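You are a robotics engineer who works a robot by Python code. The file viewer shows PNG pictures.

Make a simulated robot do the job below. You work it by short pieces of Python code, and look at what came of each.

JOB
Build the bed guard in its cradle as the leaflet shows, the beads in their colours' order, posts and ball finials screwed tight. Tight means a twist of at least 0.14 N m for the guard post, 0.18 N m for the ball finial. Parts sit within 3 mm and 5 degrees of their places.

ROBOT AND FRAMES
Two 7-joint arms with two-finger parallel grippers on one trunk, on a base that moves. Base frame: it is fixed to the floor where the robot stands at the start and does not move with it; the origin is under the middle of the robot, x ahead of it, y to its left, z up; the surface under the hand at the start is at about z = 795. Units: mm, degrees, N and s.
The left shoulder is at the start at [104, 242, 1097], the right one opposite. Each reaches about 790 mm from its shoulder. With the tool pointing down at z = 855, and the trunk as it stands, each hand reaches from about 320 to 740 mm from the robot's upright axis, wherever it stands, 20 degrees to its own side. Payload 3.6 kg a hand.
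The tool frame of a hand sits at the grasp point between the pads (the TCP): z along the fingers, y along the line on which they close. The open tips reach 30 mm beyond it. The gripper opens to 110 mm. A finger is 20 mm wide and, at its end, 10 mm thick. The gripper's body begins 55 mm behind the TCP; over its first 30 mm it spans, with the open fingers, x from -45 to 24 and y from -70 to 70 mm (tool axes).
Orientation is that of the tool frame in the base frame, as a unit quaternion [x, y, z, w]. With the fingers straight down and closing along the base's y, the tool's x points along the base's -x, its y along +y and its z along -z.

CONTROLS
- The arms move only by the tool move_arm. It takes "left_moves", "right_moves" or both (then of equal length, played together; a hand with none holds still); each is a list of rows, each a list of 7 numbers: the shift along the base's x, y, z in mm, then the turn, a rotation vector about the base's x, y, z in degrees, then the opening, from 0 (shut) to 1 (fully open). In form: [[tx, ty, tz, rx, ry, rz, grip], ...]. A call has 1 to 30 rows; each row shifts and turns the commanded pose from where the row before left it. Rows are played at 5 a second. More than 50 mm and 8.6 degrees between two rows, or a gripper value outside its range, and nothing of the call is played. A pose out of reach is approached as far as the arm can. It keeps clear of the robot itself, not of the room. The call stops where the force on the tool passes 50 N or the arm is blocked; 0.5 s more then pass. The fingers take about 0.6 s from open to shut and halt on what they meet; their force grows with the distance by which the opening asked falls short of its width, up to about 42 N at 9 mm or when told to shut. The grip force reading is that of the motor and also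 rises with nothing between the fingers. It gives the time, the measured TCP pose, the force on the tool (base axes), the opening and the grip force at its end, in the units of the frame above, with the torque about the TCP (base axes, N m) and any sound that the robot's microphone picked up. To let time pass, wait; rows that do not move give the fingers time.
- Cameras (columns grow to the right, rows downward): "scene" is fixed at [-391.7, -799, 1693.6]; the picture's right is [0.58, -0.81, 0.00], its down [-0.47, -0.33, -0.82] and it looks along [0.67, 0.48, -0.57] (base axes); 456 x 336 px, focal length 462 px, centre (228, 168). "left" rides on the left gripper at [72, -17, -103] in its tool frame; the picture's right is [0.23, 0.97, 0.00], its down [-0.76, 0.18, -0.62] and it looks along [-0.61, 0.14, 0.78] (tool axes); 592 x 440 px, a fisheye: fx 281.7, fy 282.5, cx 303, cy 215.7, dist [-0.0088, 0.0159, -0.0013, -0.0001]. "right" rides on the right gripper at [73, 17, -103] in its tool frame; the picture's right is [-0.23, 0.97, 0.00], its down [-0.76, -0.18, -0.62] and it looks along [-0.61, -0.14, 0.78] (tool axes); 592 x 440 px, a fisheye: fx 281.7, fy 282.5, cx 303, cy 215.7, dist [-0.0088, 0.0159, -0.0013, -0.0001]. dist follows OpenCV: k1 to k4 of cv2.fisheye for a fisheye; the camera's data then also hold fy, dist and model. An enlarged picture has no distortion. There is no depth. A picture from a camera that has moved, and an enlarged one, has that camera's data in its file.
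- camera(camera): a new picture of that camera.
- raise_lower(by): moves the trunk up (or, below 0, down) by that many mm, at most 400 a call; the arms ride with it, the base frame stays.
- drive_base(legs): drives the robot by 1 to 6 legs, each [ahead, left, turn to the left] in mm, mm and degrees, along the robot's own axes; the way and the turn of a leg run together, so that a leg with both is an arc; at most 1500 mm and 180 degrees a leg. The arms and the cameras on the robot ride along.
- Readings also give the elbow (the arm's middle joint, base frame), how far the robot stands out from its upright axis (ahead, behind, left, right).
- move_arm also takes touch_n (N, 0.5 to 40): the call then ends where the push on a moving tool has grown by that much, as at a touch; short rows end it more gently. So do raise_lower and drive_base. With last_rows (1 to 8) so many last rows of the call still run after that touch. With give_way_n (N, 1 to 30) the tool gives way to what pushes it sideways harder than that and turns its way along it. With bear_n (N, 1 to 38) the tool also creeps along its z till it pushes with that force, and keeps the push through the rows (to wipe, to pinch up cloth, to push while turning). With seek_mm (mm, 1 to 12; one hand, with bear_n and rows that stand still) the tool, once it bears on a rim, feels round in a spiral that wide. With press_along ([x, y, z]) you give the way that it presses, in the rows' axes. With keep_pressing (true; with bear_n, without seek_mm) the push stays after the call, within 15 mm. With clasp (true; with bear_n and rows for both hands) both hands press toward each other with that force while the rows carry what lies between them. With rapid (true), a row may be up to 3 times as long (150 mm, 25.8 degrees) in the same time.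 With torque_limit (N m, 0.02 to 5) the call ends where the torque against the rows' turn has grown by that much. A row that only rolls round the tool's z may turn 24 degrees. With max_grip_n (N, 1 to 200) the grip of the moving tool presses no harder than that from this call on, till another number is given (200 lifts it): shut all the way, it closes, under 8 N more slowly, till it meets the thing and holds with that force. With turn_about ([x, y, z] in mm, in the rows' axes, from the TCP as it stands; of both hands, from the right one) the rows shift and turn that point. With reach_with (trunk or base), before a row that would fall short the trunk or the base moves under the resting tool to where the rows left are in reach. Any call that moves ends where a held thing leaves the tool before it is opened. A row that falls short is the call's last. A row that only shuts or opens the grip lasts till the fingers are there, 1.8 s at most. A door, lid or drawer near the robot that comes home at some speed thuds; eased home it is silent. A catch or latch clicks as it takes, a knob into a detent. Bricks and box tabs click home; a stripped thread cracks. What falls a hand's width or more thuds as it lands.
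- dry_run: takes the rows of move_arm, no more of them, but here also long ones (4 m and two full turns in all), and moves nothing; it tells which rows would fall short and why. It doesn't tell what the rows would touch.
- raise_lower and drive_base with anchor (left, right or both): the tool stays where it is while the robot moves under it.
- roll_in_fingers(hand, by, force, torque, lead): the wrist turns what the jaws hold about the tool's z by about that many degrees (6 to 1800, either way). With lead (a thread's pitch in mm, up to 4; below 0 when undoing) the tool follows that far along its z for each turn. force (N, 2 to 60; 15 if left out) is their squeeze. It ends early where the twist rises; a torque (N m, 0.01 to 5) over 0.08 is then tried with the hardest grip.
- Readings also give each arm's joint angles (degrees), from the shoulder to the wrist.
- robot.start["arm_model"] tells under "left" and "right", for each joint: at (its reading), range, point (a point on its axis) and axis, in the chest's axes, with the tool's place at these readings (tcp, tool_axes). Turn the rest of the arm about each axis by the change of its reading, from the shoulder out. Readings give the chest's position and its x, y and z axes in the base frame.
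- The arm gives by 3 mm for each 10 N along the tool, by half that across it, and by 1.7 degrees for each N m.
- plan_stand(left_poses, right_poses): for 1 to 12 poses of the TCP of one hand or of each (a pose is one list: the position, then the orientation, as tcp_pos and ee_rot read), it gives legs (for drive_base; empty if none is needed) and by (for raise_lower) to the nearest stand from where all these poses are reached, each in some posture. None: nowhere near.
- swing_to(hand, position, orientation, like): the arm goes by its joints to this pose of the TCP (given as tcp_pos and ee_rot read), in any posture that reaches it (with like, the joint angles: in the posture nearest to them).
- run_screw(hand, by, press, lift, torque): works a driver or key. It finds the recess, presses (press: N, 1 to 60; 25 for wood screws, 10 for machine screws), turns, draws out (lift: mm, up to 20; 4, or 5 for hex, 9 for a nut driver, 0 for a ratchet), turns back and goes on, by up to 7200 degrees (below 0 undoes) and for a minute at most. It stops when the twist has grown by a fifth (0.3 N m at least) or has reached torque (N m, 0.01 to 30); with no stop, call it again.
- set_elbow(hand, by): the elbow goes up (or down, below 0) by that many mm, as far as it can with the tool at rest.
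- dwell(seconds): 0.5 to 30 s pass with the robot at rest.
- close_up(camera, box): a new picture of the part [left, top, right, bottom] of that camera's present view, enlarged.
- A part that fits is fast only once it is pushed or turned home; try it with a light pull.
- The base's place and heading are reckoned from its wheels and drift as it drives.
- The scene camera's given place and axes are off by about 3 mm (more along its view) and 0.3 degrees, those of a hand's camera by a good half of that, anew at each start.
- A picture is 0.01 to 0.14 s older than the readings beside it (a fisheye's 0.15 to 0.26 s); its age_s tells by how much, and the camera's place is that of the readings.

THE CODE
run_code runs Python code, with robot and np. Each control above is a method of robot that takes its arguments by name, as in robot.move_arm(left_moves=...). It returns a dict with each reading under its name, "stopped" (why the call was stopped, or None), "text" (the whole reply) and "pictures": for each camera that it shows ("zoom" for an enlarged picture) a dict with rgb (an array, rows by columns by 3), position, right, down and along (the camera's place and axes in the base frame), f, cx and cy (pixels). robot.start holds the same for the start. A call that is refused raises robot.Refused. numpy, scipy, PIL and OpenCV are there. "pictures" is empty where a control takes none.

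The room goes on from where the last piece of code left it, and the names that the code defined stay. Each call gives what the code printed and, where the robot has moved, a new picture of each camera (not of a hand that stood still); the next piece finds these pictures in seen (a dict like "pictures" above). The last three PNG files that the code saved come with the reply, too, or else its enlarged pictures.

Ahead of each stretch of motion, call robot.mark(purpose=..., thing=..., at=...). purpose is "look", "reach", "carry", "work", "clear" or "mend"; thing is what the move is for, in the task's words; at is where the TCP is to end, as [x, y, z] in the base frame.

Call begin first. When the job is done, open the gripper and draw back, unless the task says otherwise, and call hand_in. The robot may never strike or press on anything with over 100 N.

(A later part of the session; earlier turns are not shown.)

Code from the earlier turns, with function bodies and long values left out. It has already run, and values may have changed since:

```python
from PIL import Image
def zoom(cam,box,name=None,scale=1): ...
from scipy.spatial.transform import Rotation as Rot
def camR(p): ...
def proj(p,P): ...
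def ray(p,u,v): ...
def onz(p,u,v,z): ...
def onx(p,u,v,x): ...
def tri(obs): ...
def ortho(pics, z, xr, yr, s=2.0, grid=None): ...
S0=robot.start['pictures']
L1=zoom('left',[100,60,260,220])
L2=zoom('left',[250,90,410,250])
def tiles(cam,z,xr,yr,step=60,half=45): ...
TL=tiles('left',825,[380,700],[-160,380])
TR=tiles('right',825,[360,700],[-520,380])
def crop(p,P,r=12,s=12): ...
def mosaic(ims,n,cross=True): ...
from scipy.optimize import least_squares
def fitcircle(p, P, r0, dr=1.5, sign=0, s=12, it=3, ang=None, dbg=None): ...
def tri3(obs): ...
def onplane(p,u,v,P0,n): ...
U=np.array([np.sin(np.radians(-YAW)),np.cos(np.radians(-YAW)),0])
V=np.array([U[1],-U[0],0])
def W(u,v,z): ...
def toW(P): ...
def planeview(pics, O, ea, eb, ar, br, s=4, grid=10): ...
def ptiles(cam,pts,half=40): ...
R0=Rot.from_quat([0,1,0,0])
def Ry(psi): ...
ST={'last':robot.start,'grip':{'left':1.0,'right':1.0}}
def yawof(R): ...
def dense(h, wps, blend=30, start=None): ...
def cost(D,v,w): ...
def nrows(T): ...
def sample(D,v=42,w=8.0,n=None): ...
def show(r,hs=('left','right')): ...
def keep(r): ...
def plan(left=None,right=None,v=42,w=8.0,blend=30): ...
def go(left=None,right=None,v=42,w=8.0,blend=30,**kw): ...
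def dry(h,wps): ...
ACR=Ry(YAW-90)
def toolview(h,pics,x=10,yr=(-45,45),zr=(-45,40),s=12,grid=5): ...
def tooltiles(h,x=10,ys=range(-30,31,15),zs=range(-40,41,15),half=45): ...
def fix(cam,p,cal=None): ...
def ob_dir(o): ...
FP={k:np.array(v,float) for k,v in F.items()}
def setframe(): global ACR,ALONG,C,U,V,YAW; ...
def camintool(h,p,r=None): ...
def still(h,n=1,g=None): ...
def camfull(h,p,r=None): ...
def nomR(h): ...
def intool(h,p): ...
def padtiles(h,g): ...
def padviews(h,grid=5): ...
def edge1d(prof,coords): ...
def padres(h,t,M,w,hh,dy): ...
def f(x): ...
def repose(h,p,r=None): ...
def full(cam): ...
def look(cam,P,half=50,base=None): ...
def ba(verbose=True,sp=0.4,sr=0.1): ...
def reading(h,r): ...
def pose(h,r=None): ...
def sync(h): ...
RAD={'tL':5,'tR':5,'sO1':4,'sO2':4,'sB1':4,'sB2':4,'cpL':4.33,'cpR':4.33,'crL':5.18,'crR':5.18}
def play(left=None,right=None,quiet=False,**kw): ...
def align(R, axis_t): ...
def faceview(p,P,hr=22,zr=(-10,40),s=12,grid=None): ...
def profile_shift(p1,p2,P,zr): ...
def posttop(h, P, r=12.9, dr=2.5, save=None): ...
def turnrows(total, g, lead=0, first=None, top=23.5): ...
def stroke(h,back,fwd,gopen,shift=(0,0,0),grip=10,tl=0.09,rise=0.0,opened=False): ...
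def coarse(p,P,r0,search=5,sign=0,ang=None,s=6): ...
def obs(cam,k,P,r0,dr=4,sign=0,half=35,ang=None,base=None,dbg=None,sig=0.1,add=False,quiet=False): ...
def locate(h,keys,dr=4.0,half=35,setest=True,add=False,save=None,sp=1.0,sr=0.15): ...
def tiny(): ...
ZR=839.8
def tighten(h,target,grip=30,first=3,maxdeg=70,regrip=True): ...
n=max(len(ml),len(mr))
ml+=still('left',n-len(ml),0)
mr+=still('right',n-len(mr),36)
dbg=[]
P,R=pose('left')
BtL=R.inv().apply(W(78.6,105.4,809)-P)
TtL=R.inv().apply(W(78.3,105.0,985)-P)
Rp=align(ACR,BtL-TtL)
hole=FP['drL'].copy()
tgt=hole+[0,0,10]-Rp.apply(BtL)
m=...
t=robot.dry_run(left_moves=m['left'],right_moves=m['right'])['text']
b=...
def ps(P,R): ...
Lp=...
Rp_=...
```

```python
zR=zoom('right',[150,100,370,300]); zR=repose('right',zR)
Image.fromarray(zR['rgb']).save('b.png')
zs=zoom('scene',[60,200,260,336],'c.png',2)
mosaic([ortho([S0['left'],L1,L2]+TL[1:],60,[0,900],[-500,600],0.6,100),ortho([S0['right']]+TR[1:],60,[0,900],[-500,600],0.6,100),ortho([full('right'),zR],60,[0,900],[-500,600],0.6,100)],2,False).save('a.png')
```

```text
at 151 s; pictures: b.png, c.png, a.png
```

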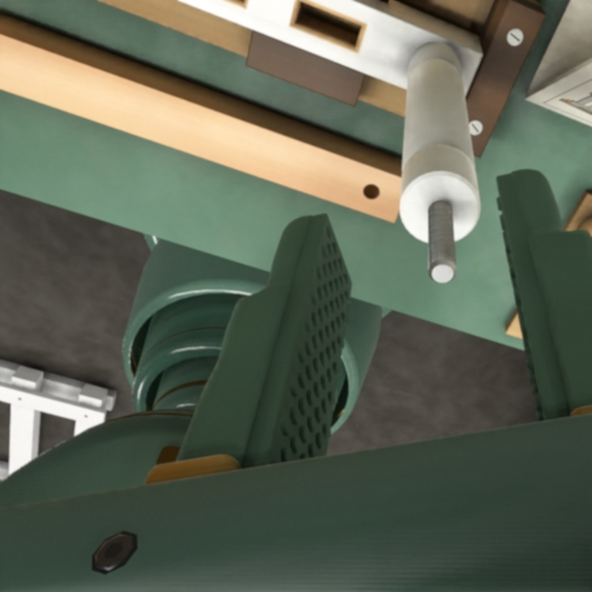

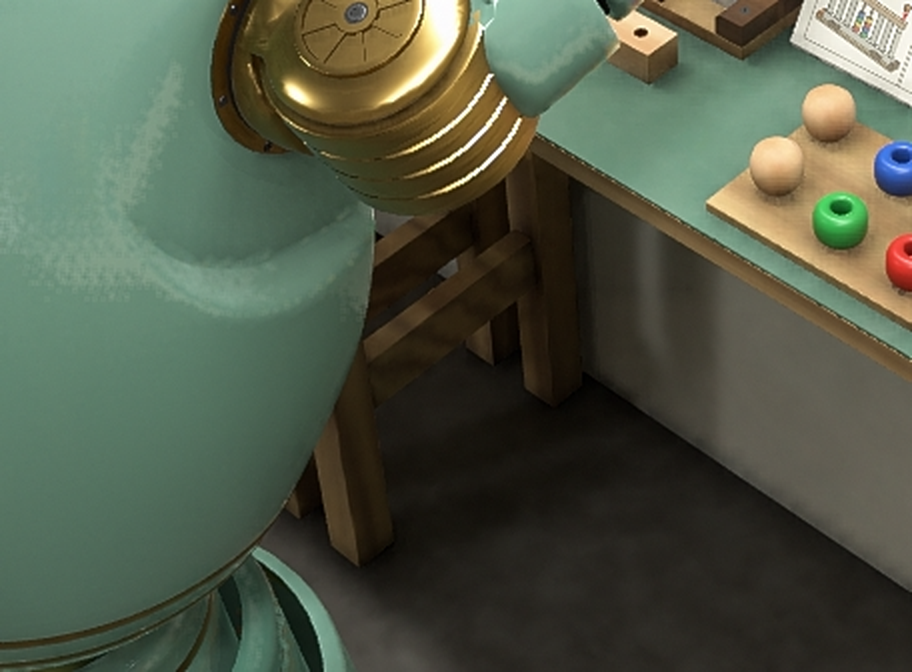

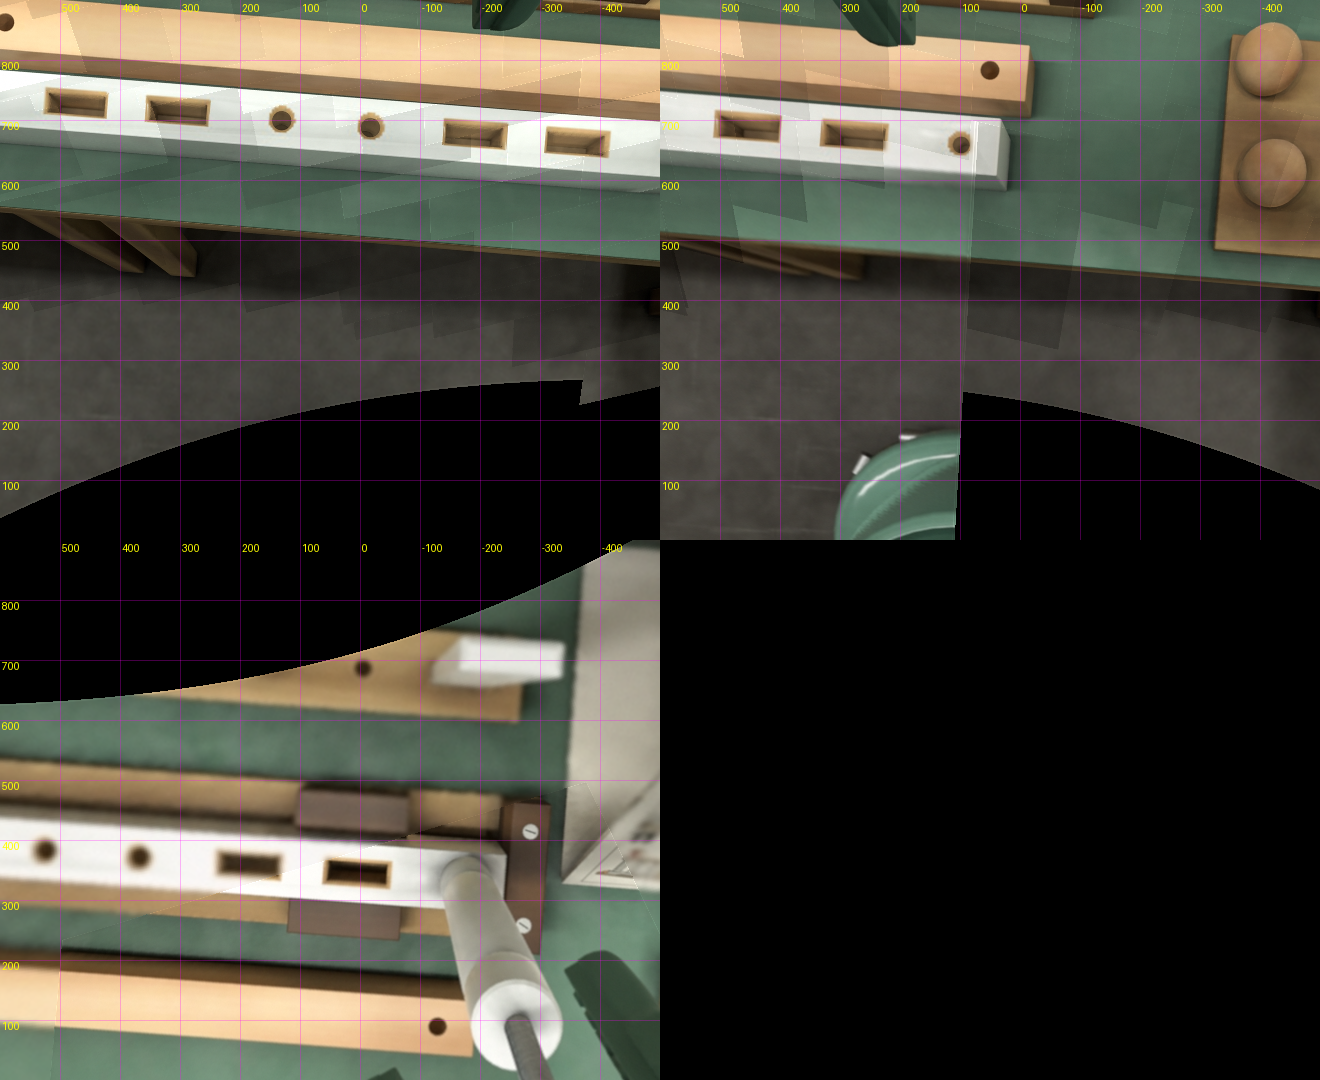

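```python
AM=robot.start['arm_model']
def fk(h,q):
    a=AM[h]; R=np.eye(3); t=np.zeros(3); pts=[]
    for i in range(7):
        ax=np.array(a['axis'][i]); ax=ax/np.linalg.norm(ax); p=np.array(a['point'][i]); pts.append(R@p+t)
        Ri=Rot.from_rotvec(ax*np.radians(q[i]-a['at'][i])).as_matrix(); t=R@(p-Ri@p)+t; R=R@Ri
    return R@np.array(a['tcp'])+t, R@np.array(a['tool_axes']).T, pts
CH=(np.array(robot.start['chest position']),np.array(robot.start['chest axes']).T)
for h in('left','right'):
    p,R,_=fk(h,ST['last'][h+'_joint angles']); print(CH[0]+CH[1]@p,ST['last'][h+'_tcp_pos'],np.degrees((Rot.from_matrix(CH[1]@R)*reading(h,ST['last'])[1].inv()).as_rotvec()))
def ik(h,P,R,stand=(0,0,0),q0=None):
    Rz=Rot.from_euler('z',stand[2],degrees=True).as_matrix(); c0=Rz@CH[0]+[stand[0],stand[1],0]; c1=Rz@CH[1]
    Pc=c1.T@(np.array(P)-c0); Rc=c1.T@R.as_matrix(); rg=np.array(AM[h]['range'],float)
    q0=np.clip(np.array(q0 if q0 is not None else {'left':[95,25,-75,85,125,-125,10],'right':[110,20,-90,80,-118,115,-60]}[h],float),rg[:,0]+4,rg[:,1]-4)
    def f(q):
        p,M,_=fk(h,q); return np.concatenate([p-Pc,np.degrees(Rot.from_matrix(M@Rc.T).as_rotvec())*3,(q-q0)*0.01])
    o=least_squares(f,q0,bounds=(rg[:,0]+3,rg[:,1]-3),max_nfev=60); return np.linalg.norm(o.fun[:6]),o.x
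need={'left':{'slat26':(W(26,104.5,1035),ACR),'slat182':(W(182,104.5,1035),ACR),'toprail':([473,102,830],ACR),'toprail up':(W(0,0,1075),ACR),'finL':(W(190,0,1075),ACR),'fin pick back':([462,-232,835],ACR),'fin pick front':([403,-234,835],ACR),'fin pick back up':([462,-232,900],ACR)},
 'right':{'rod':(W(-78,104.5,1040),ACR),'slat-26':(W(-26,104.5,1035),ACR),'bead top':(W(24,0,1050),ACR),'bead y2':([371,-510,835],ACR),'bead g1':([389,-291,835],ACR),'bead r1':([384,-345,835],Ry(-184)),'bead r1b':([384,-345,835],Ry(-10)),'fin':([403,-234,830],ACR),'finR':(W(-190,0,1075),ACR)}}
for st in[(0,0,0),(70,0,0),(80,-30,0),(70,0,-8)]:
    print('stand',st)
    for h in need:
        for k,(P,R) in need[h].items():
            e,q=ik(h,P,R,st); print('  ',h,k,'%.0f'%e,np.round(q).astype(int))
tiny()
```

```text
[664.16 158.15 980.84] [666.0, 157.8, 975.2] [ 0.02 -0.2  -0.04]
[ 560.05  -86.54 1083.41] [562.8, -87.1, 1078.7] [ 0.02 -0.08  0.05]
stand (0, 0, 0)
   left slat26 0 [ 111    3  -70   36  129 -137  -11]
   left slat182 0 [ 109   19  -68   38  128 -140  -23]
   left toprail 0 [  83   30  -79  107  112 -118   20]
   left toprail up 0 [ 118   19  -81   77  151 -135   17]
   left finL 0 [ 117   42  -80   80  153 -143    2]
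   left fin pick back 41 [ 91 -20 -90  62 105 -94  16]
   left fin pick front 36 [ 90 -20 -90  71 105 -98  27]
   left fin pick back up 39 [102 -20 -90  63 117 -96  18]
   right rod 10 [ 118  -18  -94   11 -122  123  -98]
   right slat-26 27 [ 117  -20  -90   15 -121  116  -88]
   right bead top 3 [ 121  -20  -90   35 -118  123  -72]
   right bead y2 0 [ 100   97 -100  112 -122   92  -98]
   right bead g1 0 [  97   71  -98  132 -131   97  -53]
   right bead r1 0 [  93   80  -94  130 -130   96   25]
   right bead r1b 0 [ 104   80 -106  130 -128   93 -147]
   right fin 0 [  94   59  -96  129 -133   99  -44]
   right finR 0 [ 125   23  -90   83 -115  125  -67]
stand (70, 0, 0)
   left slat26 0 [ 111   18  -77   71  142 -135   10]
   left slat182 0 [ 109   36  -74   73  143 -141   -3]
   left toprail 0 [  83   33  -83  123  112 -117   32]
   left toprail up 0 [ 121   25  -82   96  155 -129   26]
   left finL 0 [ 120   52  -82   99  159 -141   10]
   left fin pick back 34 [ 89 -20 -90  73 105 -99  29]
   left fin pick front 37 [  86  -20  -90   83  104 -102   39]
   left fin pick back up 34 [102 -20 -90  75 117 -98  30]
   right rod 0 [ 120    1  -92   57 -117  121  -70]
   right slat-26 0 [ 119  -11  -93   41 -117  121  -74]
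   right bead top 0 [ 121  -11  -86   63 -117  122  -52]
   right bead y2 0 [  98  110 -100  122 -124   90  -99]
   right bead g1 16 [  83   78  -87  141 -133  101  -53]
   right bead r1 7 [  90   90  -95  141 -131   94   27]
   right bead r1b 7 [  89   90  -94  141 -131   94 -147]
   right fin 10 [  92   63  -97  141 -136  101  -38]
   right finR 0 [ 124   28  -84  101 -114  126  -55]
stand (80, -30, 0)
   left slat26 0 [ 111   24  -78   77  144 -135   10]
   left slat182 0 [ 109   41  -74   75  144 -142   -4]
   left toprail 0 [  81   39  -82  127  112 -117   31]
   left toprail up 0 [ 122   31  -82  101  156 -130   26]
   left finL 0 [ 121   57  -82  101  160 -143    9]
   left fin pick back 14 [  89  -20  -90   75  109 -107   34]
   left fin pick front 18 [  85  -20  -90   85  108 -110   45]
   left fin pick back up 14 [ 102  -20  -90   77  121 -105   35]
   right rod 0 [ 120   -4  -91   54 -117  121  -69]
   right slat-26 0 [ 119  -17  -93   34 -117  122  -75]
   right bead top 0 [ 122  -17  -86   57 -117  122  -52]
   right bead y2 0 [  97  111 -101  129 -126   90  -93]
   right bead g1 26 [  81   70  -85  141 -135  106  -48]
   right bead r1 21 [  66   84  -71  141 -132  100   30]
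   right bead r1b 21 [  75   84  -80  141 -131   98 -143]
   right fin 14 [  93   56  -99  141 -136  102  -31]
   right finR 0 [ 123   24  -83  100 -114  126  -50]
stand (70, 0, -8)
   left slat26 0 [ 112   33  -79   83  145 -134   15]
   left slat182 0 [ 110   51  -76   83  147 -141    1]
   left toprail 0 [  81   45  -82  131  111 -116   36]
   left toprail up 0 [ 123   38  -84  105  157 -129   31]
   left finL 0 [ 129   66  -90  107  161 -140   11]
   left fin pick back 0 [  88  -19  -87   69  110 -112   37]
   left fin pick front 3 [  88  -20  -90   79  111 -112   48]
   left fin pick back up 0 [  98  -19  -85   70  121 -116   41]
   right rod 0 [ 120  -17  -93   34 -117  122  -84]
   right slat-26 20 [ 119  -20  -90   36 -116  115  -75]
   right bead top 12 [ 125  -20  -90   55 -106  113  -54]
   right bead y2 0 [  99   95 -100  119 -124   92  -96]
   right bead g1 0 [  96   65  -99  140 -135   99  -48]
   right bead r1 0 [  89   76  -91  138 -134   99   28]
   right bead r1b 0 [ 106   75 -110  138 -131   93 -142]
   right fin 0 [  93   52  -97  137 -137  102  -39]
   right finR 0 [ 124   16  -85   91 -114  124  -60]
at 151 s; pictures: t.png
```

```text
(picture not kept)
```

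```python
def margin(h,P,stand):
    # smallest margin (deg-ish) of shoulder/elbow joints for the wrist centre over a downward tool
    Rz=Rot.from_euler('z',stand[2],degrees=True).as_matrix(); c0=Rz@CH[0]+[stand[0],stand[1],0]; c1=Rz@CH[1]
    w=c1.T@(np.array(P)+[0,0,187]-c0); s=np.array(AM[h]['point'][1]); d=w-s; L=np.linalg.norm(d)
    j4=np.interp(-L,-LL,J4s) if L<LL[0] else -(L-LL[0])
    side=(d[1] if h=='left' else -d[1]); el=np.degrees(np.arcsin(side/L))
    off=np.interp(max(j4,2),J4s,OFFs)
    return min(144-j4,(j4-15)/2,el+off+23), j4, el+off
J4s=np.arange(2,170,2.); LL=[];OFFs=[]
for j in J4s:
    _,_,pts=fk('left',[100,0,-90,j,0,0,0]); d=pts[5]-pts[1]; LL.append(np.linalg.norm(d)); OFFs.append(-np.degrees(np.arcsin(d[1]/np.linalg.norm(d))))
LL=np.array(LL); i0=LL.argmax(); J4s=J4s[i0:]; LL=LL[i0:]; OFFs=np.array(OFFs)[i0:]; print(J4s[0],LL[0])
req=[('left',W(26,104.5,1035)),('left',W(182,104.5,1035)),('left',[473,102,830]),('left',W(190,0,1075)),('left',[462,-232,832]),
     ('right',W(24,0,1045)),('right',W(24,0,950)),('right',[371,-510,835]),('right',[389,-291,835]),('right',[403,-234,830]),('right',W(-190,0,1075)),('right',W(-182,104.5,1035))]
either=[W(-78,104.5,1035),W(-26,104.5,1035),W(-80,0,1035)]
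res=[]
for x in range(0,121,10):
    for y in range(-100,101,10):
        for t in range(-20,11,2):
            st=(x,y,t); m_=min([margin(h,P,st)[0] for h,P in req]+[max(margin(h,P,st)[0] for h in('left','right')) for P in either]); res.append((m_,st))
res.sort(reverse=True); print(res[:15])
st=res[0][1]
for h,P in req+[(h,P) for P in either for h in('left','right')]: print(h,np.round(P),np.round(margin(h,P,st),1))
tiny()
```

```text
12.0 602.6792041858533
[(np.float64(2.3717908167753805), (120, 80, -20)), (np.float64(2.368460960517094), (120, 70, -18)), (np.float64(2.2539257063198477), (110, 70, -18)), (np.float64(2.1492015124998076), (120, 50, -16)), (np.float64(2.144982332715557), (100, 60, -16)), (np.float64(2.088850726181274), (110, 40, -14)), (np.float64(2.0450388299476536), (100, 30, -12)), (np.float64(2.0020985814441943), (90, 20, -10)), (np.float64(1.8925350205728968), (110, 60, -16)), (np.float64(1.6334912529321173), (120, 40, -14)), (np.float64(1.5719669041719229), (120, 60, -16)), (np.float64(1.5130418750429584), (100, 90, -20)), (np.float64(1.5024171736064567), (90, 50, -14)), (np.float64(1.483658690424928), (80, 10, -8)), (np.float64(1.3446032931841216), (110, 30, -12))]
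left [ 662.  107. 1035.] [ 40.3 103.7  45. ]
left [ 675.  263. 1035.] [ 34.7 109.3  69.4]
left [473 102 830] [  2.8 141.2  42.3]
left [ 571.  279. 1075.] [ 16.3 127.7  78.3]
left [ 462 -232  832] [  3.2  66.  -19.8]
right [ 558.  114. 1045.] [  2.4  66.4 -20.6]
right [558. 114. 950.] [  3.   72.6 -20. ]
right [ 371 -510  835] [ 38.8 105.2  83.5]
right [ 389 -291  835] [  9.5 134.5  65.8]
right [ 403 -234  830] [  9.1 134.9  54.2]
right [ 541.  -99. 1075.] [39.5 95.7 16.5]
right [ 645. -100. 1035.] [26.  67.   3.8]
left [ 654.    4. 1035.] [38.2 91.3 27. ]
right [ 654.    4. 1035.] [  9.1  51.5 -13.9]
left [ 658.   56. 1035.] [41.7 98.4 36.1]
right [ 658.   56. 1035.] [ -2.9  36.1 -25.9]
left [ 549.   10. 1035.] [ 31.6 112.4  28.4]
right [ 549.   10. 1035.] [21.8 87.4 -1.2]
at 151 s; pictures: t.png
```

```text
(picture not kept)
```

```python
for st in[(45,20,0),(50,15,-2),(55,25,-3)]:
    print(st,[round(float(margin(h,P,st)[0]),1) for h,P in req],[[round(float(margin(h,P,st)[0]),1) for h in('left','right')] for P in either])
robot.mark(purpose='carry',thing='bead rod',at=list(map(float,tgt-[0,0,24])))
P,R=pose('left')
m=plan(left=[(P+[0,0,52],R,0),(tgt+[0,0,10],Rp,0),(tgt,Rp,0)],v=25,blend=[16,8])
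r=play(left=m['left']+still('left',2))
b=full('left'); z=look('left',hole,40,b); Image.fromarray(z['rgb']).save('a.png')
zs=look('scene',hole,25); Image.fromarray(zs['rgb']).save('b.png')
```

```text
(45, 20, 0) [22.0, 24.2, 28.7, 39.2, -17.2, 14.4, 16.2, 29.0, 4.1, 5.3, 40.8, 27.1] [[13.5, 17.8], [18.8, 8.1], [31.5, 35.0]]
(50, 15, -2) [25.3, 26.9, 25.0, 40.9, -10.6, 10.3, 12.2, 27.9, 4.3, 6.0, 40.1, 26.1] [[18.3, 15.9], [22.6, 2.7], [35.8, 31.3]]
(55, 25, -3) [26.6, 28.6, 23.9, 42.1, -11.5, 11.3, 13.0, 29.4, 4.6, 5.9, 40.5, 26.6] [[19.4, 17.1], [23.7, 5.9], [35.8, 31.9]]
  innov left [-0.76  0.1   0.67] [ 0.01  0.39 -0.02] est [  22.05   -0.   1017.6 ]
left t=152.8 pos [ 557.7  111.7 1017.8] uvz [  21.82    0.03 1017.8 ] yaw -94.62 tilt(u,v) [-0.01 -0.16] w 8.5 gf 42.0 F [1.2, 0.3, -0.7] T [0.0, -0.02, 0.0] J [113.5, 24.5, -83.8, 84.5, 142.7, -126.2, 11.3]
   {"left joints allow a turn about the tool's z of": [210.0, -200.0]}
at 153 s; pictures: scene, left, a.png, b.png
```

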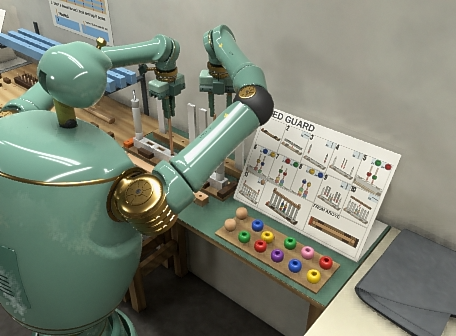

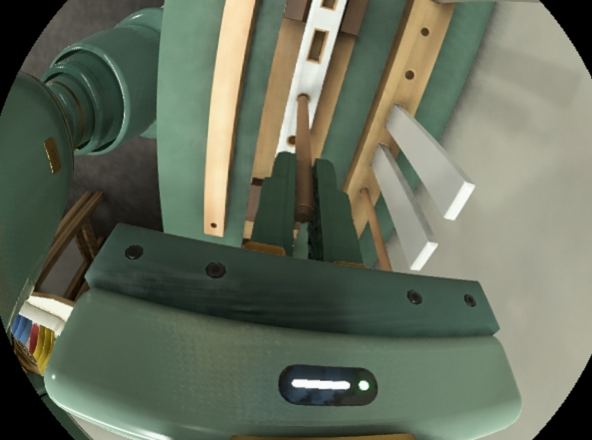

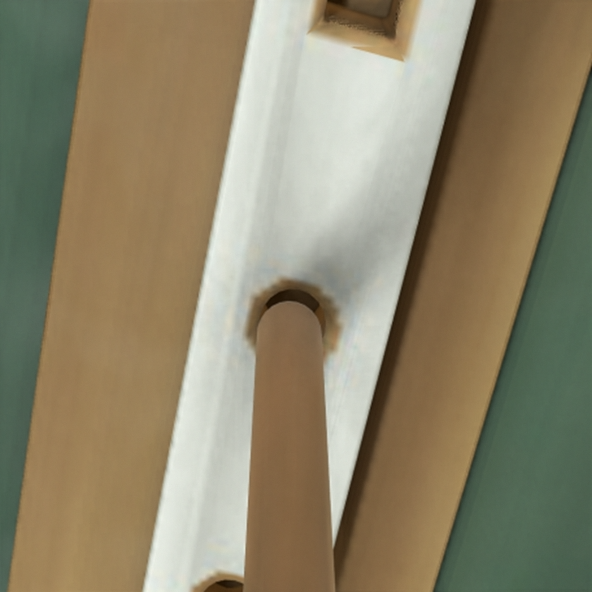

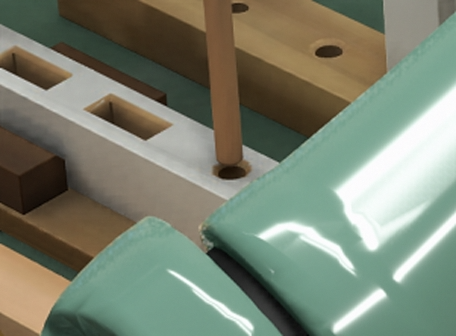

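```python
RAD['krL']=5.6
P,R=locate('left',['tR','kpL'])
b=full('left'); dbg=[]
Qh=obs('left','hole',FP['drL'],5.18,2,1,base=b,dbg=dbg,ang=np.arange(40,140,3.),half=30)
B=P+R.apply(BtL); print('pred',toW(B))
Qr=obs('left','rod',B,4.95,3,0,base=b,dbg=dbg,ang=np.arange(0,180,3.),half=30)
Qk=obs('left','krL',W(78.4,104.3,823),5.6,3,1,base=b,dbg=dbg); print(obs.last[1:])
dbg.append(faceview(zs,hole,hr=12,zr=(-8,25),s=12,grid=5))
mosaic(dbg,4,False).save('a.png')
```

```text
left tR uvz [-186.68  -84.86  818.89] off [-2.75 -0.74] r 4.96 e 0.04 
   left kpL uvz [128.91 103.83 823.  ] off [-1.49 -0.47] r 4.71 e 0.00 
left located uvz [  23.02    0.34 1017.02] yaw -94.63 tilt [ 0.16 -0.1 ] | reading [  21.82    0.03 1017.8 ] cost 1.8
   left hole uvz [ 23.2    0.71 837.82] off [-0.32  0.62] r 7.32 e 0.04 POOR
pred [ 24.39  -0.47 849.7 ]
   left rod uvz [ 25.31  -0.29 849.7 ] off [0.92 0.19] r 4.91 e 0.00 
   left krL uvz [ 78.75 104.27 823.  ] off [ 0.35 -0.03] r 5.41 e 0.00 
(np.True_, np.float64(5.405705330435462))
at 153 s; pictures: a.png
```

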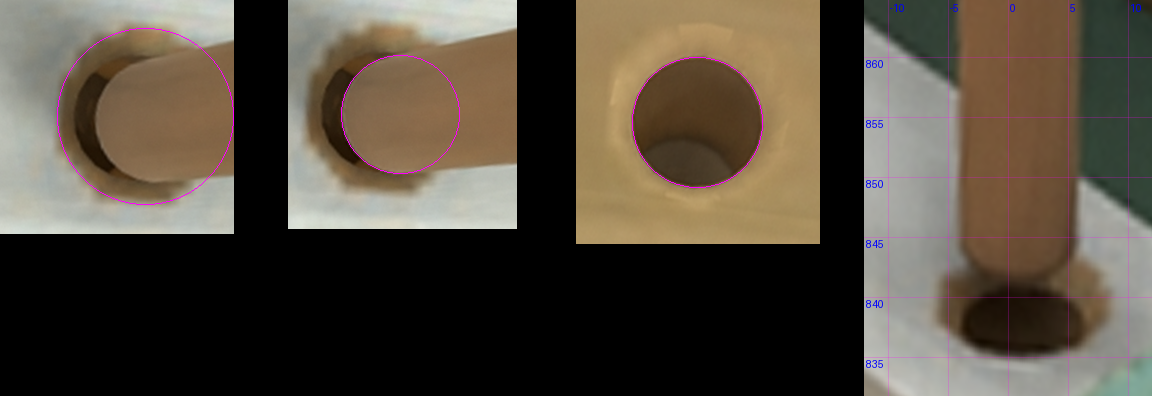

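```python
FP['krL']=W(78.6,104.3,823); RAD['krL']=5.41
robot.mark(purpose='carry',thing='bead rod',at=list(map(float,P-[0,0,23])))
d=-0.3*U
r=play(left=[[d[0],d[1],-3,0,0,0,0]]+[[0,0,-3,0,0,0,0]]*9,touch_n=10)
zs=look('scene',hole,25); faceview(zs,hole,hr=12,zr=(-8,25),s=12,grid=5).save('a.png')
P,R=locate('left',['tR','kpL','krL'])
```

```text
innov left [-1.93 -2.03  1.58] [-0.26 -0.33  0.01] est [ 22.72   0.34 987.02]
left t=155.1 pos [555.9 110.8 988.6] uvz [ 20.78  -1.69 988.6 ] yaw -94.62 tilt(u,v) [-0.07  0.25] w 8.5 gf 42.0 F [0.7, 0.5, 5.6] T [0.06, -0.12, 0.04] J [109.9, 25.3, -83.4, 86.7, 137.8, -123.4, 10.5]
   {"left joints allow a turn about the tool's z of": [210.0, -200.0]}
   left tR uvz [-181.03  -83.58  818.89] off [2.89 0.53] r 4.87 e 0.04 
   left kpL uvz [129.91 102.61 823.  ] off [-0.49 -1.69] r 4.65 e 0.00 
   left krL uvz [ 78.98 102.55 823.  ] off [ 0.38 -1.75] r 5.32 e 0.00 
left located uvz [ 22.7   -1.03 990.19] yaw -94.60 tilt [0.12 0.36] | reading [ 20.78  -1.69 988.6 ] cost 4.8
at 155 s; pictures: scene, left, a.png
```

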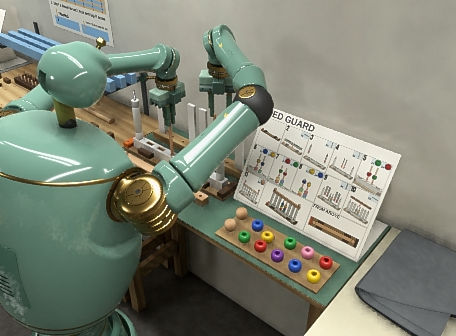

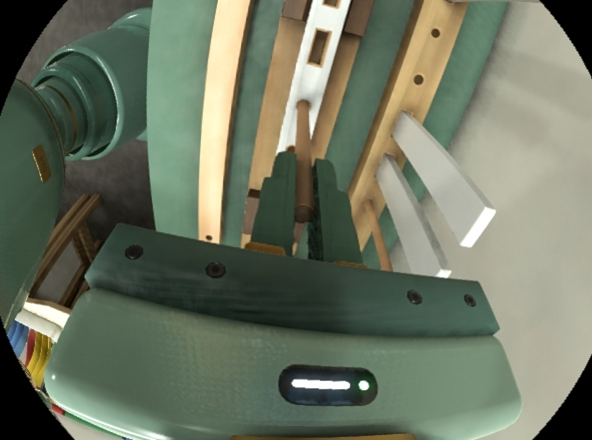

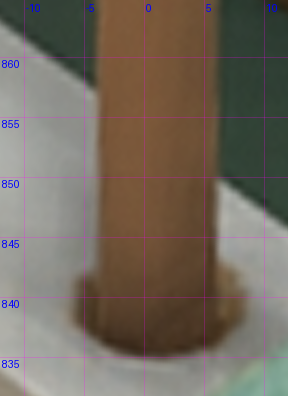

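```python
robot.mark(purpose='work',thing='bead rod',at=list(map(float,P-[0,0,1])))
r=play(left=[[0,0,-1.5,0,0,0,0]]*2+still('left',2))
P,R=locate('left',['tR','kpL','krL'])
b=full('left'); dbg=[]
Qt=obs('left','rodtop',P+R.apply(TtL),4.95,2,0,base=b,dbg=dbg,ang=np.arange(30,150,4.))
mosaic(dbg,3,False).save('a.png')
```

```text
innov left [-1.7  -0.38  1.31] [-0.34  0.14 -0.02] est [ 22.02  -1.18 987.71]
left t=156.0 pos [556.2 111.  988.5] uvz [ 21.01  -1.41 988.5 ] yaw -94.62 tilt(u,v) [-0.23  0.25] w 8.5 gf 41.8 F [0.4, 0.3, 12.5] T [0.09, -0.08, 0.01] J [109.8, 25.3, -83.4, 86.5, 137.8, -123.4, 10.3]
   {"left joints allow a turn about the tool's z of": [210.0, -200.0]}
   left tR uvz [-183.38  -84.11  818.89] off [0.55 0.  ] r 4.89 e 0.04 
   left kpL uvz [128.67 102.69 823.  ] off [-1.73 -1.61] r 4.67 e 0.00 
   left krL uvz [ 77.55 102.68 823.  ] off [-1.05 -1.62] r 5.36 e 0.00 
left located uvz [ 23.05  -1.01 990.  ] yaw -94.61 tilt [0.01 0.39] | reading [ 21.01  -1.41 988.5 ] cost 6.0
   left rodtop uvz [ 23.    -1.01 998.67] off [-0.99 -0.14] r 5.32 e 0.04 POOR
at 156 s; pictures: scene, a.png
```

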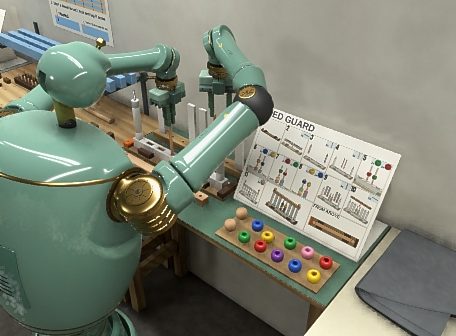

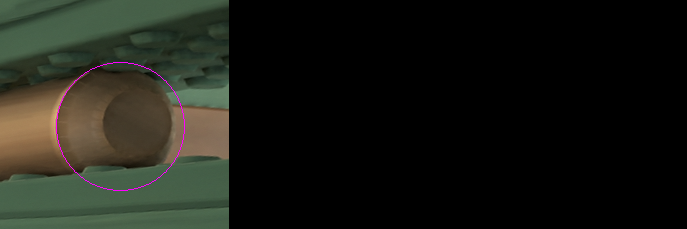

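```python
P,R=pose('left')
robot.mark(purpose='clear',thing='bead rod',at=list(map(float,W(60,5,1055))))
m=plan(left=[(W(23.5,-0.5,1050),R,26),(W(60,5,1058),ACR,26)],v=30,blend=10)
r=play(left=[[0,0,2.5,0,0,0,0],[0,0,0,0,0,0,24/110]]+m['left'][:0]+[x[:6]+[26/110] for x in m['left']])
robot.mark(purpose='reach',thing='bead rod',at=list(map(float,W(-78,104.5,975))))
r=keep(robot.drive_base(legs=[[45,18,0]])); show(r); print(r['robot x, y, heading'],r['chest position'])
sync('left'); sync('right')
```

```text
innov left [ 0.06 -1.13 -6.2 ] [0.02 0.49 0.15] est [  60.06    3.87 1054.3 ]
left t=158.3 pos [ 564.6  149.5 1054.3] uvz [  60.06    3.87 1054.3 ] yaw -94.46 tilt(u,v) [-0.02 -0.49] w 26.0 gf 0.1 F [-0.4, 0.2, 1.2] T [0.01, -0.02, -0.02] J [118.6, 27.7, -85.1, 81.2, 149.3, -130.7, 8.4]
   {"left joints allow a turn about the tool's z of": [200.0, -190.0]}
left t=160.0 pos [ 611.8  166.5 1053.5] uvz [  80.79   49.55 1053.5 ] yaw -94.46 tilt(u,v) [ 0.06 -0.57] w 26.0 gf 0.0 F [-0.3, 0.0, -1.2] T [0.01, 0.03, 0.03] J [118.6, 27.6, -85.1, 80.9, 149.4, -130.8, 8.3]
right t=160.0 pos [ 607.6  -67.9 1078. ] uvz [-153.19   64.19 1078.  ] yaw -150.57 tilt(u,v) [-0.04 -0.11] w 36.5 gf 0.0 F [0.6, 0.3, -0.2] T [0.01, 0.03, -0.01] J [128.9, 17.7, -96.9, 74.3, -108.1, 120.4, -13.9]
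[44.5, 15.7, -0.3] [131.1, 18.5, 1099.4]
at 160 s; pictures: scene, right, left
```

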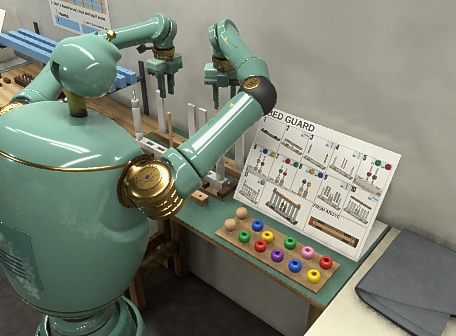

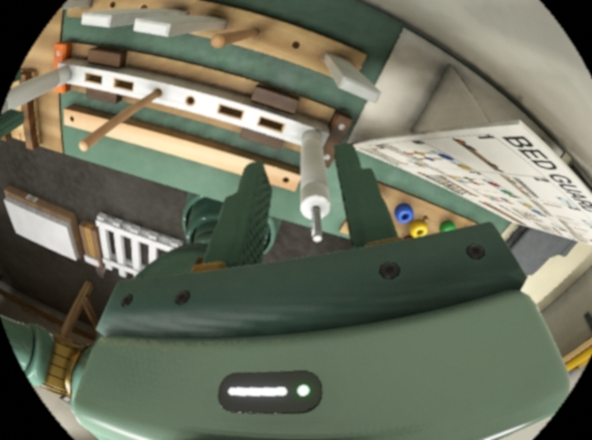

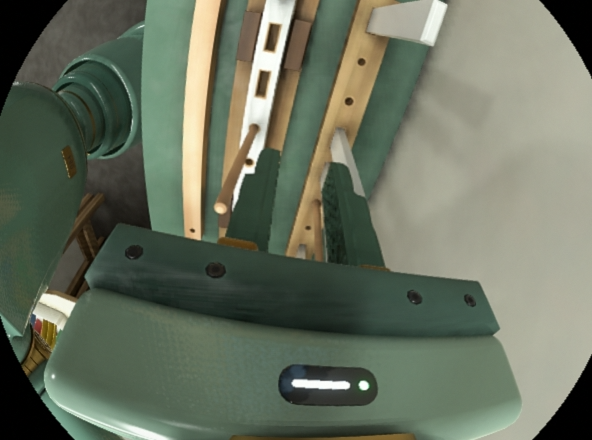

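```python
locate('left',['tR','kpL','krL'],dr=6); locate('right',['sB2','drR','krL'],dr=6)
def Rt(psi,th): return Rot.from_euler('z',psi,degrees=True)*Rot.from_euler('y',-th,degrees=True)*R0
CH=(np.array(ST['last']['chest position']),np.array(ST['last']['chest axes']).T)
BEAD={'blue1':(449,-296),'yellow1':(425,-343),'green2':(440,-405),'red2':(431,-514),'green1':(389,-291),'red1':(384,-345),'blue2':(375,-455),'yellow2':(371,-510)}
for name,P in [('rodL top',W(24,0,1020)),('rodL low',W(24,0,852)),('rodR low',W(-24,0,852))]+[(k,np.array([*BEAD[k],814.])) for k in('blue1','green1','red1','yellow2','red2')]:
    print(name)
    for psi in(-90,-60,-30,-5,20,60):
        R=Rt(psi,38); e,q=ik('right',P-R.apply([3,0,24]),R,q0=[100,30,-85,100,-120,90,-100]); print('   ',psi,'%.0f'%e,np.round(q).astype(int))
tiny()
```

```text
left tR uvz [-183.32  -82.2   818.89] off [0.61 1.91] r 4.89 e 0.04 
   left kpL uvz [130.36 104.81 823.  ] off [-0.04  0.51] r 4.68 e 0.00 
   left krL uvz [ 79.12 104.81 823.  ] off [0.52 0.51] r 5.36 e 0.00 
left located uvz [  80.63   48.53 1054.99] yaw -94.59 tilt [ 0.13 -0.54] | reading [  80.79   49.55 1053.5 ] cost 5.3
   right sB2 uvz [-224.43  -24.49  823.23] off [0.54 0.51] r 3.96 e 0.04 
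   right drR uvz [-24.59   1.17 837.81] off [-0.11  1.12] r 5.12 e 0.00 
   right krL uvz [ 75.88 105.74 823.  ] off [-2.72  1.44] r 5.28 e 0.05 
right located uvz [-154.37   62.88 1080.04] yaw -150.32 tilt [0.26 0.18] | reading [-153.19   64.19 1078.  ] cost 34.5
rodL top
    -90 51 [ 121  -20  -92   54 -158  161  -93]
    -60 24 [ 122  -20  -92   63 -161  152 -108]
    -30 0 [ 134  -17 -103   76 -129  117 -101]
    -5 0 [ 132   -6  -98   93 -133  104 -109]
    20 0 [ 127    5  -94  103 -133   91 -124]
    60 0 [ 116   16  -87  103 -115   71 -168]
rodL low
    -90 48 [  98  -20  -94   55 -161  143  -74]
    -60 25 [ 101  -20 -100   65 -161  134  -87]
    -30 0 [ 113  -20 -113   78 -142  110  -86]
    -5 0 [ 112  -10 -110   94 -150   99  -94]
    20 0 [ 108    2 -107  104 -154   84 -110]
    60 0 [ 102   16 -102  104 -133   55 -154]
rodR low
    -90 17 [ 100  -20 -100   53 -161  150  -81]
    -60 0 [ 110  -20 -112   68 -142  127  -79]
    -30 0 [ 114  -11 -113   90 -144  111  -82]
    -5 0 [ 112   -1 -111  105 -153  100  -93]
    20 0 [ 108   11 -108  113 -157   85 -110]
    60 0 [ 108   23 -108  111 -131   48 -151]
blue1
    -90 0 [ 111   44 -122  126 -153  130  -53]
    -60 0 [ 122   43 -139  140 -161  113  -56]
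    -30 36 [ 128   52 -144  141 -161   94  -80]
    -5 39 [  83   86  -96  141 -161   69 -125]
    20 13 [  65   96  -82  141 -150   42 -145]
    60 0 [ -14  123  -20  128 -161  -14 -120]
green1
    -90 0 [ 109   45 -123  138 -156  134  -44]
    -60 32 [ 123   30 -144  141 -149  110  -41]
    -30 74 [ 121   39 -144  141 -161  105  -70]
    -5 78 [  27  101  -55  141 -161   36 -111]
    20 44 [  45  106  -75  141 -149   17 -138]
    60 0 [   0  121  -37  137 -161   -9 -131]
red1
    -90 0 [ 115   57 -131  140 -161  130  -51]
    -60 41 [ 122   51 -144  141 -161  115  -61]
    -30 74 [ 129   84 -144  141 -161   89 -108]
    -5 54 [  65  110  -94  141 -161   29 -118]
    20 19 [  57  114  -88  141 -144   16 -146]
    60 0 [   6  122  -47  130 -161  -22 -128]
yellow2
    -90 0 [   1  105  -23  133 -161  102  -66]
    -60 16 [  12  119  -44  138 -161   66  -67]
    -30 0 [ 107  127 -119  138 -161   60 -135]
    -5 0 [  70  124  -98  129 -137   17 -142]
    20 0 [  40  122  -82  117 -161  -19 -111]
    60 0 [  13  117  -60   97 -161  -58 -117]
red2
    -90 11 [ 133   81 -144  119 -161  112  -83]
    -60 2 [ -11  124  -23  131 -161   63  -56]
    -30 0 [  91  111 -106  131 -161   58 -120]
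    -5 0 [  79  114  -98  123 -129   28 -153]
    20 0 [  25  117  -64  111 -161  -18 -105]
    60 0 [  -2  114  -41   89 -161  -60 -110]
at 160 s; pictures: t.png
```

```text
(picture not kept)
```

```python
sync('right')
robot.mark(purpose='reach',thing='bead rod',at=list(map(float,W(-78,104.4,975))))
m=plan(left=[(W(196,104.4,1040),ACR,26)],right=[(W(-82,104.4,1062),ACR,26),(W(-78,104.4,1026),ACR,26)],v=30,blend=20)
t=robot.dry_run(left_moves=m['left'],right_moves=m['right'])['text']; print(t)
if 'every row' in t:
    r=play(left=m['left']+still('left',2,26),right=m['right']+still('right',2,26))
    P,R=locate('right',['tR','sB2','drR'],dr=6)
    b=full('right'); dbg=[]
    Qk=obs('right','kpR',W(-129.7,104.6,823),4.7,4,1,base=b,dbg=dbg)
    Qt=obs('right','rodtop',W(-78,104.4,985),4.95,5,0,base=b,dbg=dbg,ang=np.r_[-20:20:4,160:380:4])
    Qb=obs('right','rodbase',W(-78,104.4,823),4.95,2,0,base=b,dbg=dbg,ang=np.arange(0,180,4.))
    mosaic(dbg,3,False).save('a.png')
```

```text
every row is in reach
  innov left [ 1.14 -0.31 -2.2 ] [-0.16  0.01  0.15] est [ 196.8   104.18 1038.46]
  innov right [-0.89  0.45  0.5 ] [-0.16  0.17 -0.02] est [ -78.62  104.72 1026.35]
left t=162.6 pos [ 675.5  278.1 1037.8] uvz [ 197.14  104.09 1037.8 ] yaw -94.46 tilt(u,v) [-0.16  0.01] w 26.0 gf 0.1 F [-0.1, -0.5, 0.0] T [-0.01, 0.02, 0.01] J [113.3, 31.6, -80.3, 62.9, 141.6, -135.6, -11.6]
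right t=162.6 pos [ 654.1    2.9 1026.5] uvz [ -78.89  104.85 1026.5 ] yaw -94.62 tilt(u,v) [-0.17 -0.16] w 26.2 gf 0.1 F [-0.8, -0.5, 0.2] T [0.0, 0.02, -0.02] J [123.2, 0.2, -102.9, 51.1, -104.3, 113.6, -73.5]
   {"left joints allow a turn about the tool's z of": [180.0, -210.0], "right joints allow a turn about the tool's z of": [250.0, -100.0]}
   right tR uvz [-183.89  -84.19  818.89] off [ 0.03 -0.08] r 4.89 e 0.04 
   right sB2 uvz [-223.25  -30.77  823.23] off [ 1.72 -5.76] r 4.05 e 0.25 POOR
   right drR uvz [-24.54   0.46 837.81] off [-0.06  0.41] r 5.15 e 0.01 
right located uvz [ -78.58  104.45 1026.43] yaw -94.50 tilt [-0.09 -0.14] | reading [ -78.89  104.85 1026.5 ] cost 0.6
   right kpR uvz [-128.46  105.08  823.  ] off [1.24 0.48] r 4.67 e 0.00 
   right rodtop uvz [-78.14 104.5  985.  ] off [-0.14  0.1 ] r 4.99 e 0.00 
   right rodbase uvz [-77.5  104.73 823.  ] off [0.5  0.33] r 4.89 e 0.01
at 163 s; pictures: scene, right, left, a.png
```

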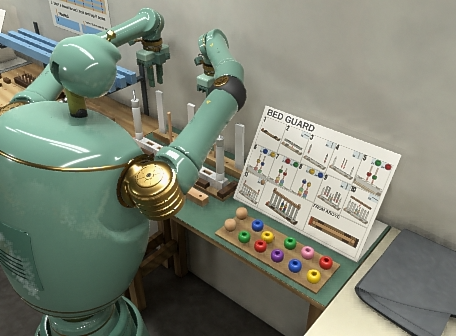

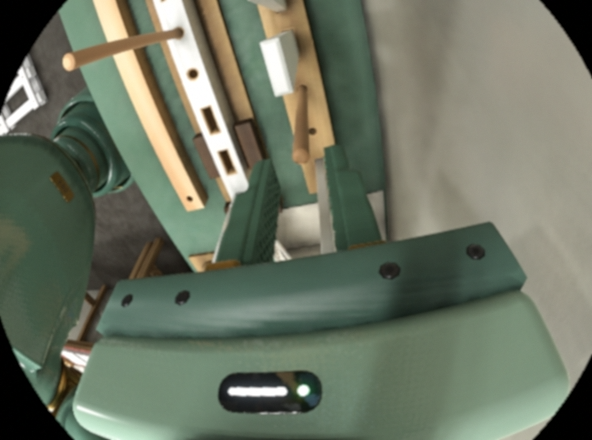

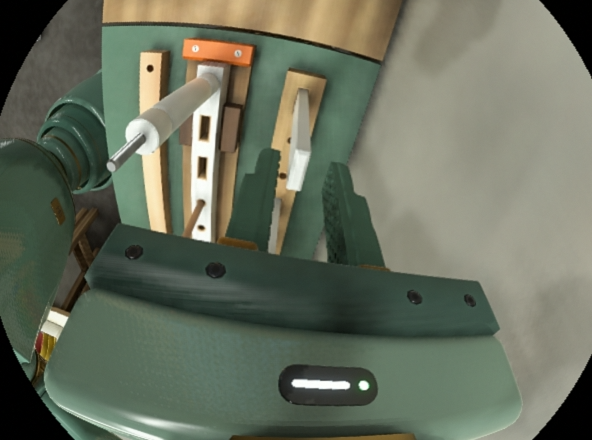

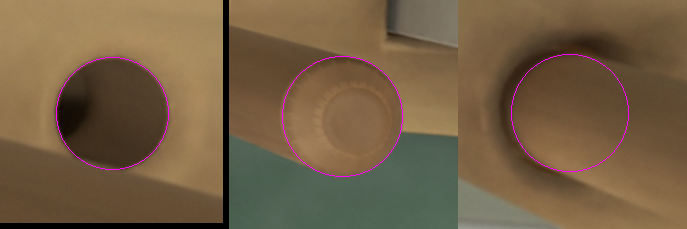

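```python
FP['kpR']=W(-128.9,104.9,823); RAD['kpR']=4.7
robot.mark(purpose='reach',thing='bead rod',at=list(map(float,W(-77.7,104.5,975))))
m=plan(right=[(W(-77.7,104.5,1005),ACR,24),(W(-77.7,104.5,975),ACR,20)],v=18)['right']
r=play(right=m+still('right',1,20)+still('right',3,0))
P,R=locate('right',['tR','drR','kpR'])
b=full('right'); dbg=[]
Qb=obs('right','rodbase',W(-77.6,104.5,823),4.92,2,0,base=b,dbg=dbg,ang=np.arange(10,170,4.))
assert 7<r['right_gripper_width']<11 and obs.last[1]
BtR=R.inv().apply(np.array([*Qb[:2],804.5])-P); TtR=R.inv().apply(np.array([*Qb[:2],985])-P); TtR[1]=0; print(BtR,TtR)
Rp=align(ACR,BtR-TtR); hole=FP['drR'].copy(); hole[2]=ZR
tgt=hole+[0,0,9]-Rp.apply(BtR); print(toW(tgt))
robot.mark(purpose='carry',thing='bead rod',at=list(map(float,tgt-[0,0,31])))
m=plan(right=[(P+[0,0,54],R,0),(tgt+[0,0,10],Rp,0),(tgt,Rp,0)],v=25,blend=[14,8])
r=play(right=m['right']+still('right',2))
P,R=locate('right',['tR','kpR'])
b=full('right'); B=P+R.apply(BtR)
Qr=obs('right','rod',B,4.92,3,0,base=b,dbg=dbg,ang=np.arange(0,180,3.),half=30)
z=look('right',hole,30,b); dbg.append(planeview(z,W(toW(hole)[0],toW(hole)[1],837.8),U,V,[12,-12],[-12,12],14,2))
print('hole',toW(hole)); mosaic(dbg,3,False).save('a.png')
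```

```text
innov right [ 1.33 -0.75 -0.9 ] [-0.08  0.08 -0.02] est [-76.77 103.97 974.37]
right t=164.9 pos [653.2   5.5 974.1] uvz [-76.37 103.75 974.1 ] yaw -94.62 tilt(u,v) [-0.08 -0.08] w 8.5 gf 42.1 F [-0.3, -0.3, -0.5] T [0.01, 0.0, 0.02] J [118.0, 2.0, -102.6, 56.0, -105.6, 107.2, -67.4]
   {"right joints allow a turn about the tool's z of": [260.0, -100.0]}
   right tR uvz [-183.72  -85.41  818.89] off [ 0.21 -1.3 ] r 4.90 e 0.04 
   right drR uvz [-24.21  -0.45 837.81] off [ 0.27 -0.5 ] r 5.16 e 0.00 
   right kpR uvz [-128.32  104.16  823.  ] off [ 0.58 -0.74] r 4.87 e 0.18 POOR
right located uvz [-76.77 104.28 974.08] yaw -94.44 tilt [-0.07 -0.01] | reading [-76.37 103.75 974.1 ] cost 1.1
   right rodbase uvz [-76.95 104.4  823.  ] off [ 0.65 -0.1 ] r 4.83 e 0.04 
[  0.03   0.14 169.58] [ -0.19   0.   -10.92]
[ -24.31    0.04 1018.38]
  innov right [ 0.48 -1.25  1.22] [ 0.07  0.11 -0.59] est [ -23.97   -0.84 1019.23]
right t=167.5 pos [ 552.8   66.3 1019.6] uvz [ -23.82   -1.21 1019.6 ] yaw -95.19 tilt(u,v) [-0.01 -0.16] w 8.5 gf 41.9 F [0.1, -0.4, -0.2] T [0.04, 0.01, 0.02] J [123.1, 1.5, -94.9, 75.6, -105.9, 110.7, -47.4]
   {"right joints allow a turn about the tool's z of": [240.0, -120.0]}
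   right tR uvz [-183.66  -85.75  818.89] off [ 0.27 -1.64] r 4.70 e 0.31 POOR
   right kpR uvz [-127.53  101.15  823.  ] off [ 1.37 -3.75] r 4.68 e 0.00 
right located uvz [ -24.17    1.39 1020.55] yaw -95.10 tilt [-0.07  0.08] | reading [ -23.82   -1.21 1019.6 ] cost 5.5
   right rod uvz [-24.72   1.63 850.97] off [-0.37 -0.14] r 5.02 e 0.00 
hole [-24.48   0.05 839.8 ]
at 168 s; pictures: scene, right, a.png
```

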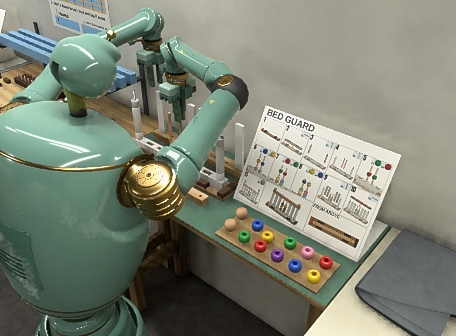

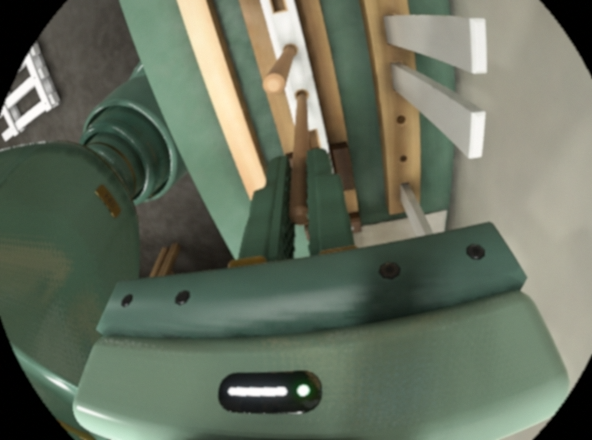

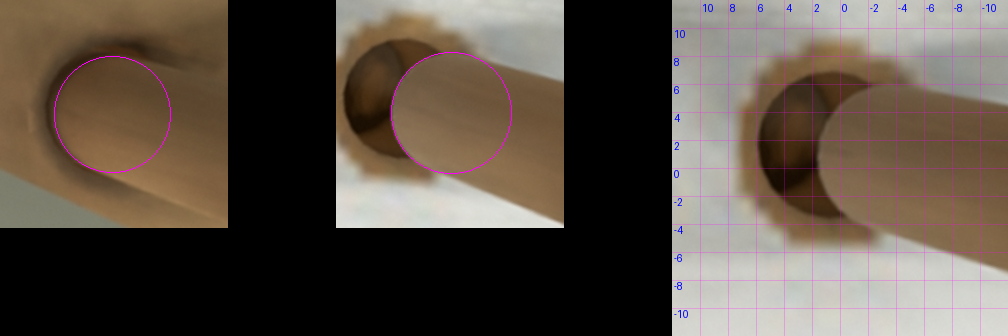

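```python
d=0.7*U
robot.mark(purpose='carry',thing='bead rod',at=list(map(float,P-[0,0,33])))
r=play(right=[[d[0],d[1],-4,0,0,0,0]]+[[0,0,-4,0,0,0,0]]*6+[[0,0,-2.5,0,0,0,0]]*5,touch_n=10)
b=full('left'); z=look('left',W(0,0,850),40,b); Image.fromarray(z['rgb']).save('a.png')
```

```text
innov right [ 0.07 -1.03  8.95] [ 0.08  0.23 -0.09] est [-23.39   0.36 989.  ]
STOPPED: stopped in row 12 (right hand): the force on the tool changed by as much as was asked; the commanded pose now lies on the row's line, as far along as the tool got
right t=170.3 pos [554.4  66.6 989. ] uvz [-23.39   0.36 989.  ] yaw -95.19 tilt(u,v) [-0.01 -0.16] w 8.5 gf 42.0 F [0.0, -0.2, 2.2] T [0.03, 0.0, -0.02] J [119.8, 1.9, -95.9, 77.6, -107.3, 107.3, -44.4]
   {"right joints allow a turn about the tool's z of": [240.0, -130.0], 'stopped in row 12 (right hand)': "the force on the tool changed by as much as was asked; the commanded pose now lies on the row's line, as far along as the tool got"}
at 170 s; pictures: scene, right, a.png
```

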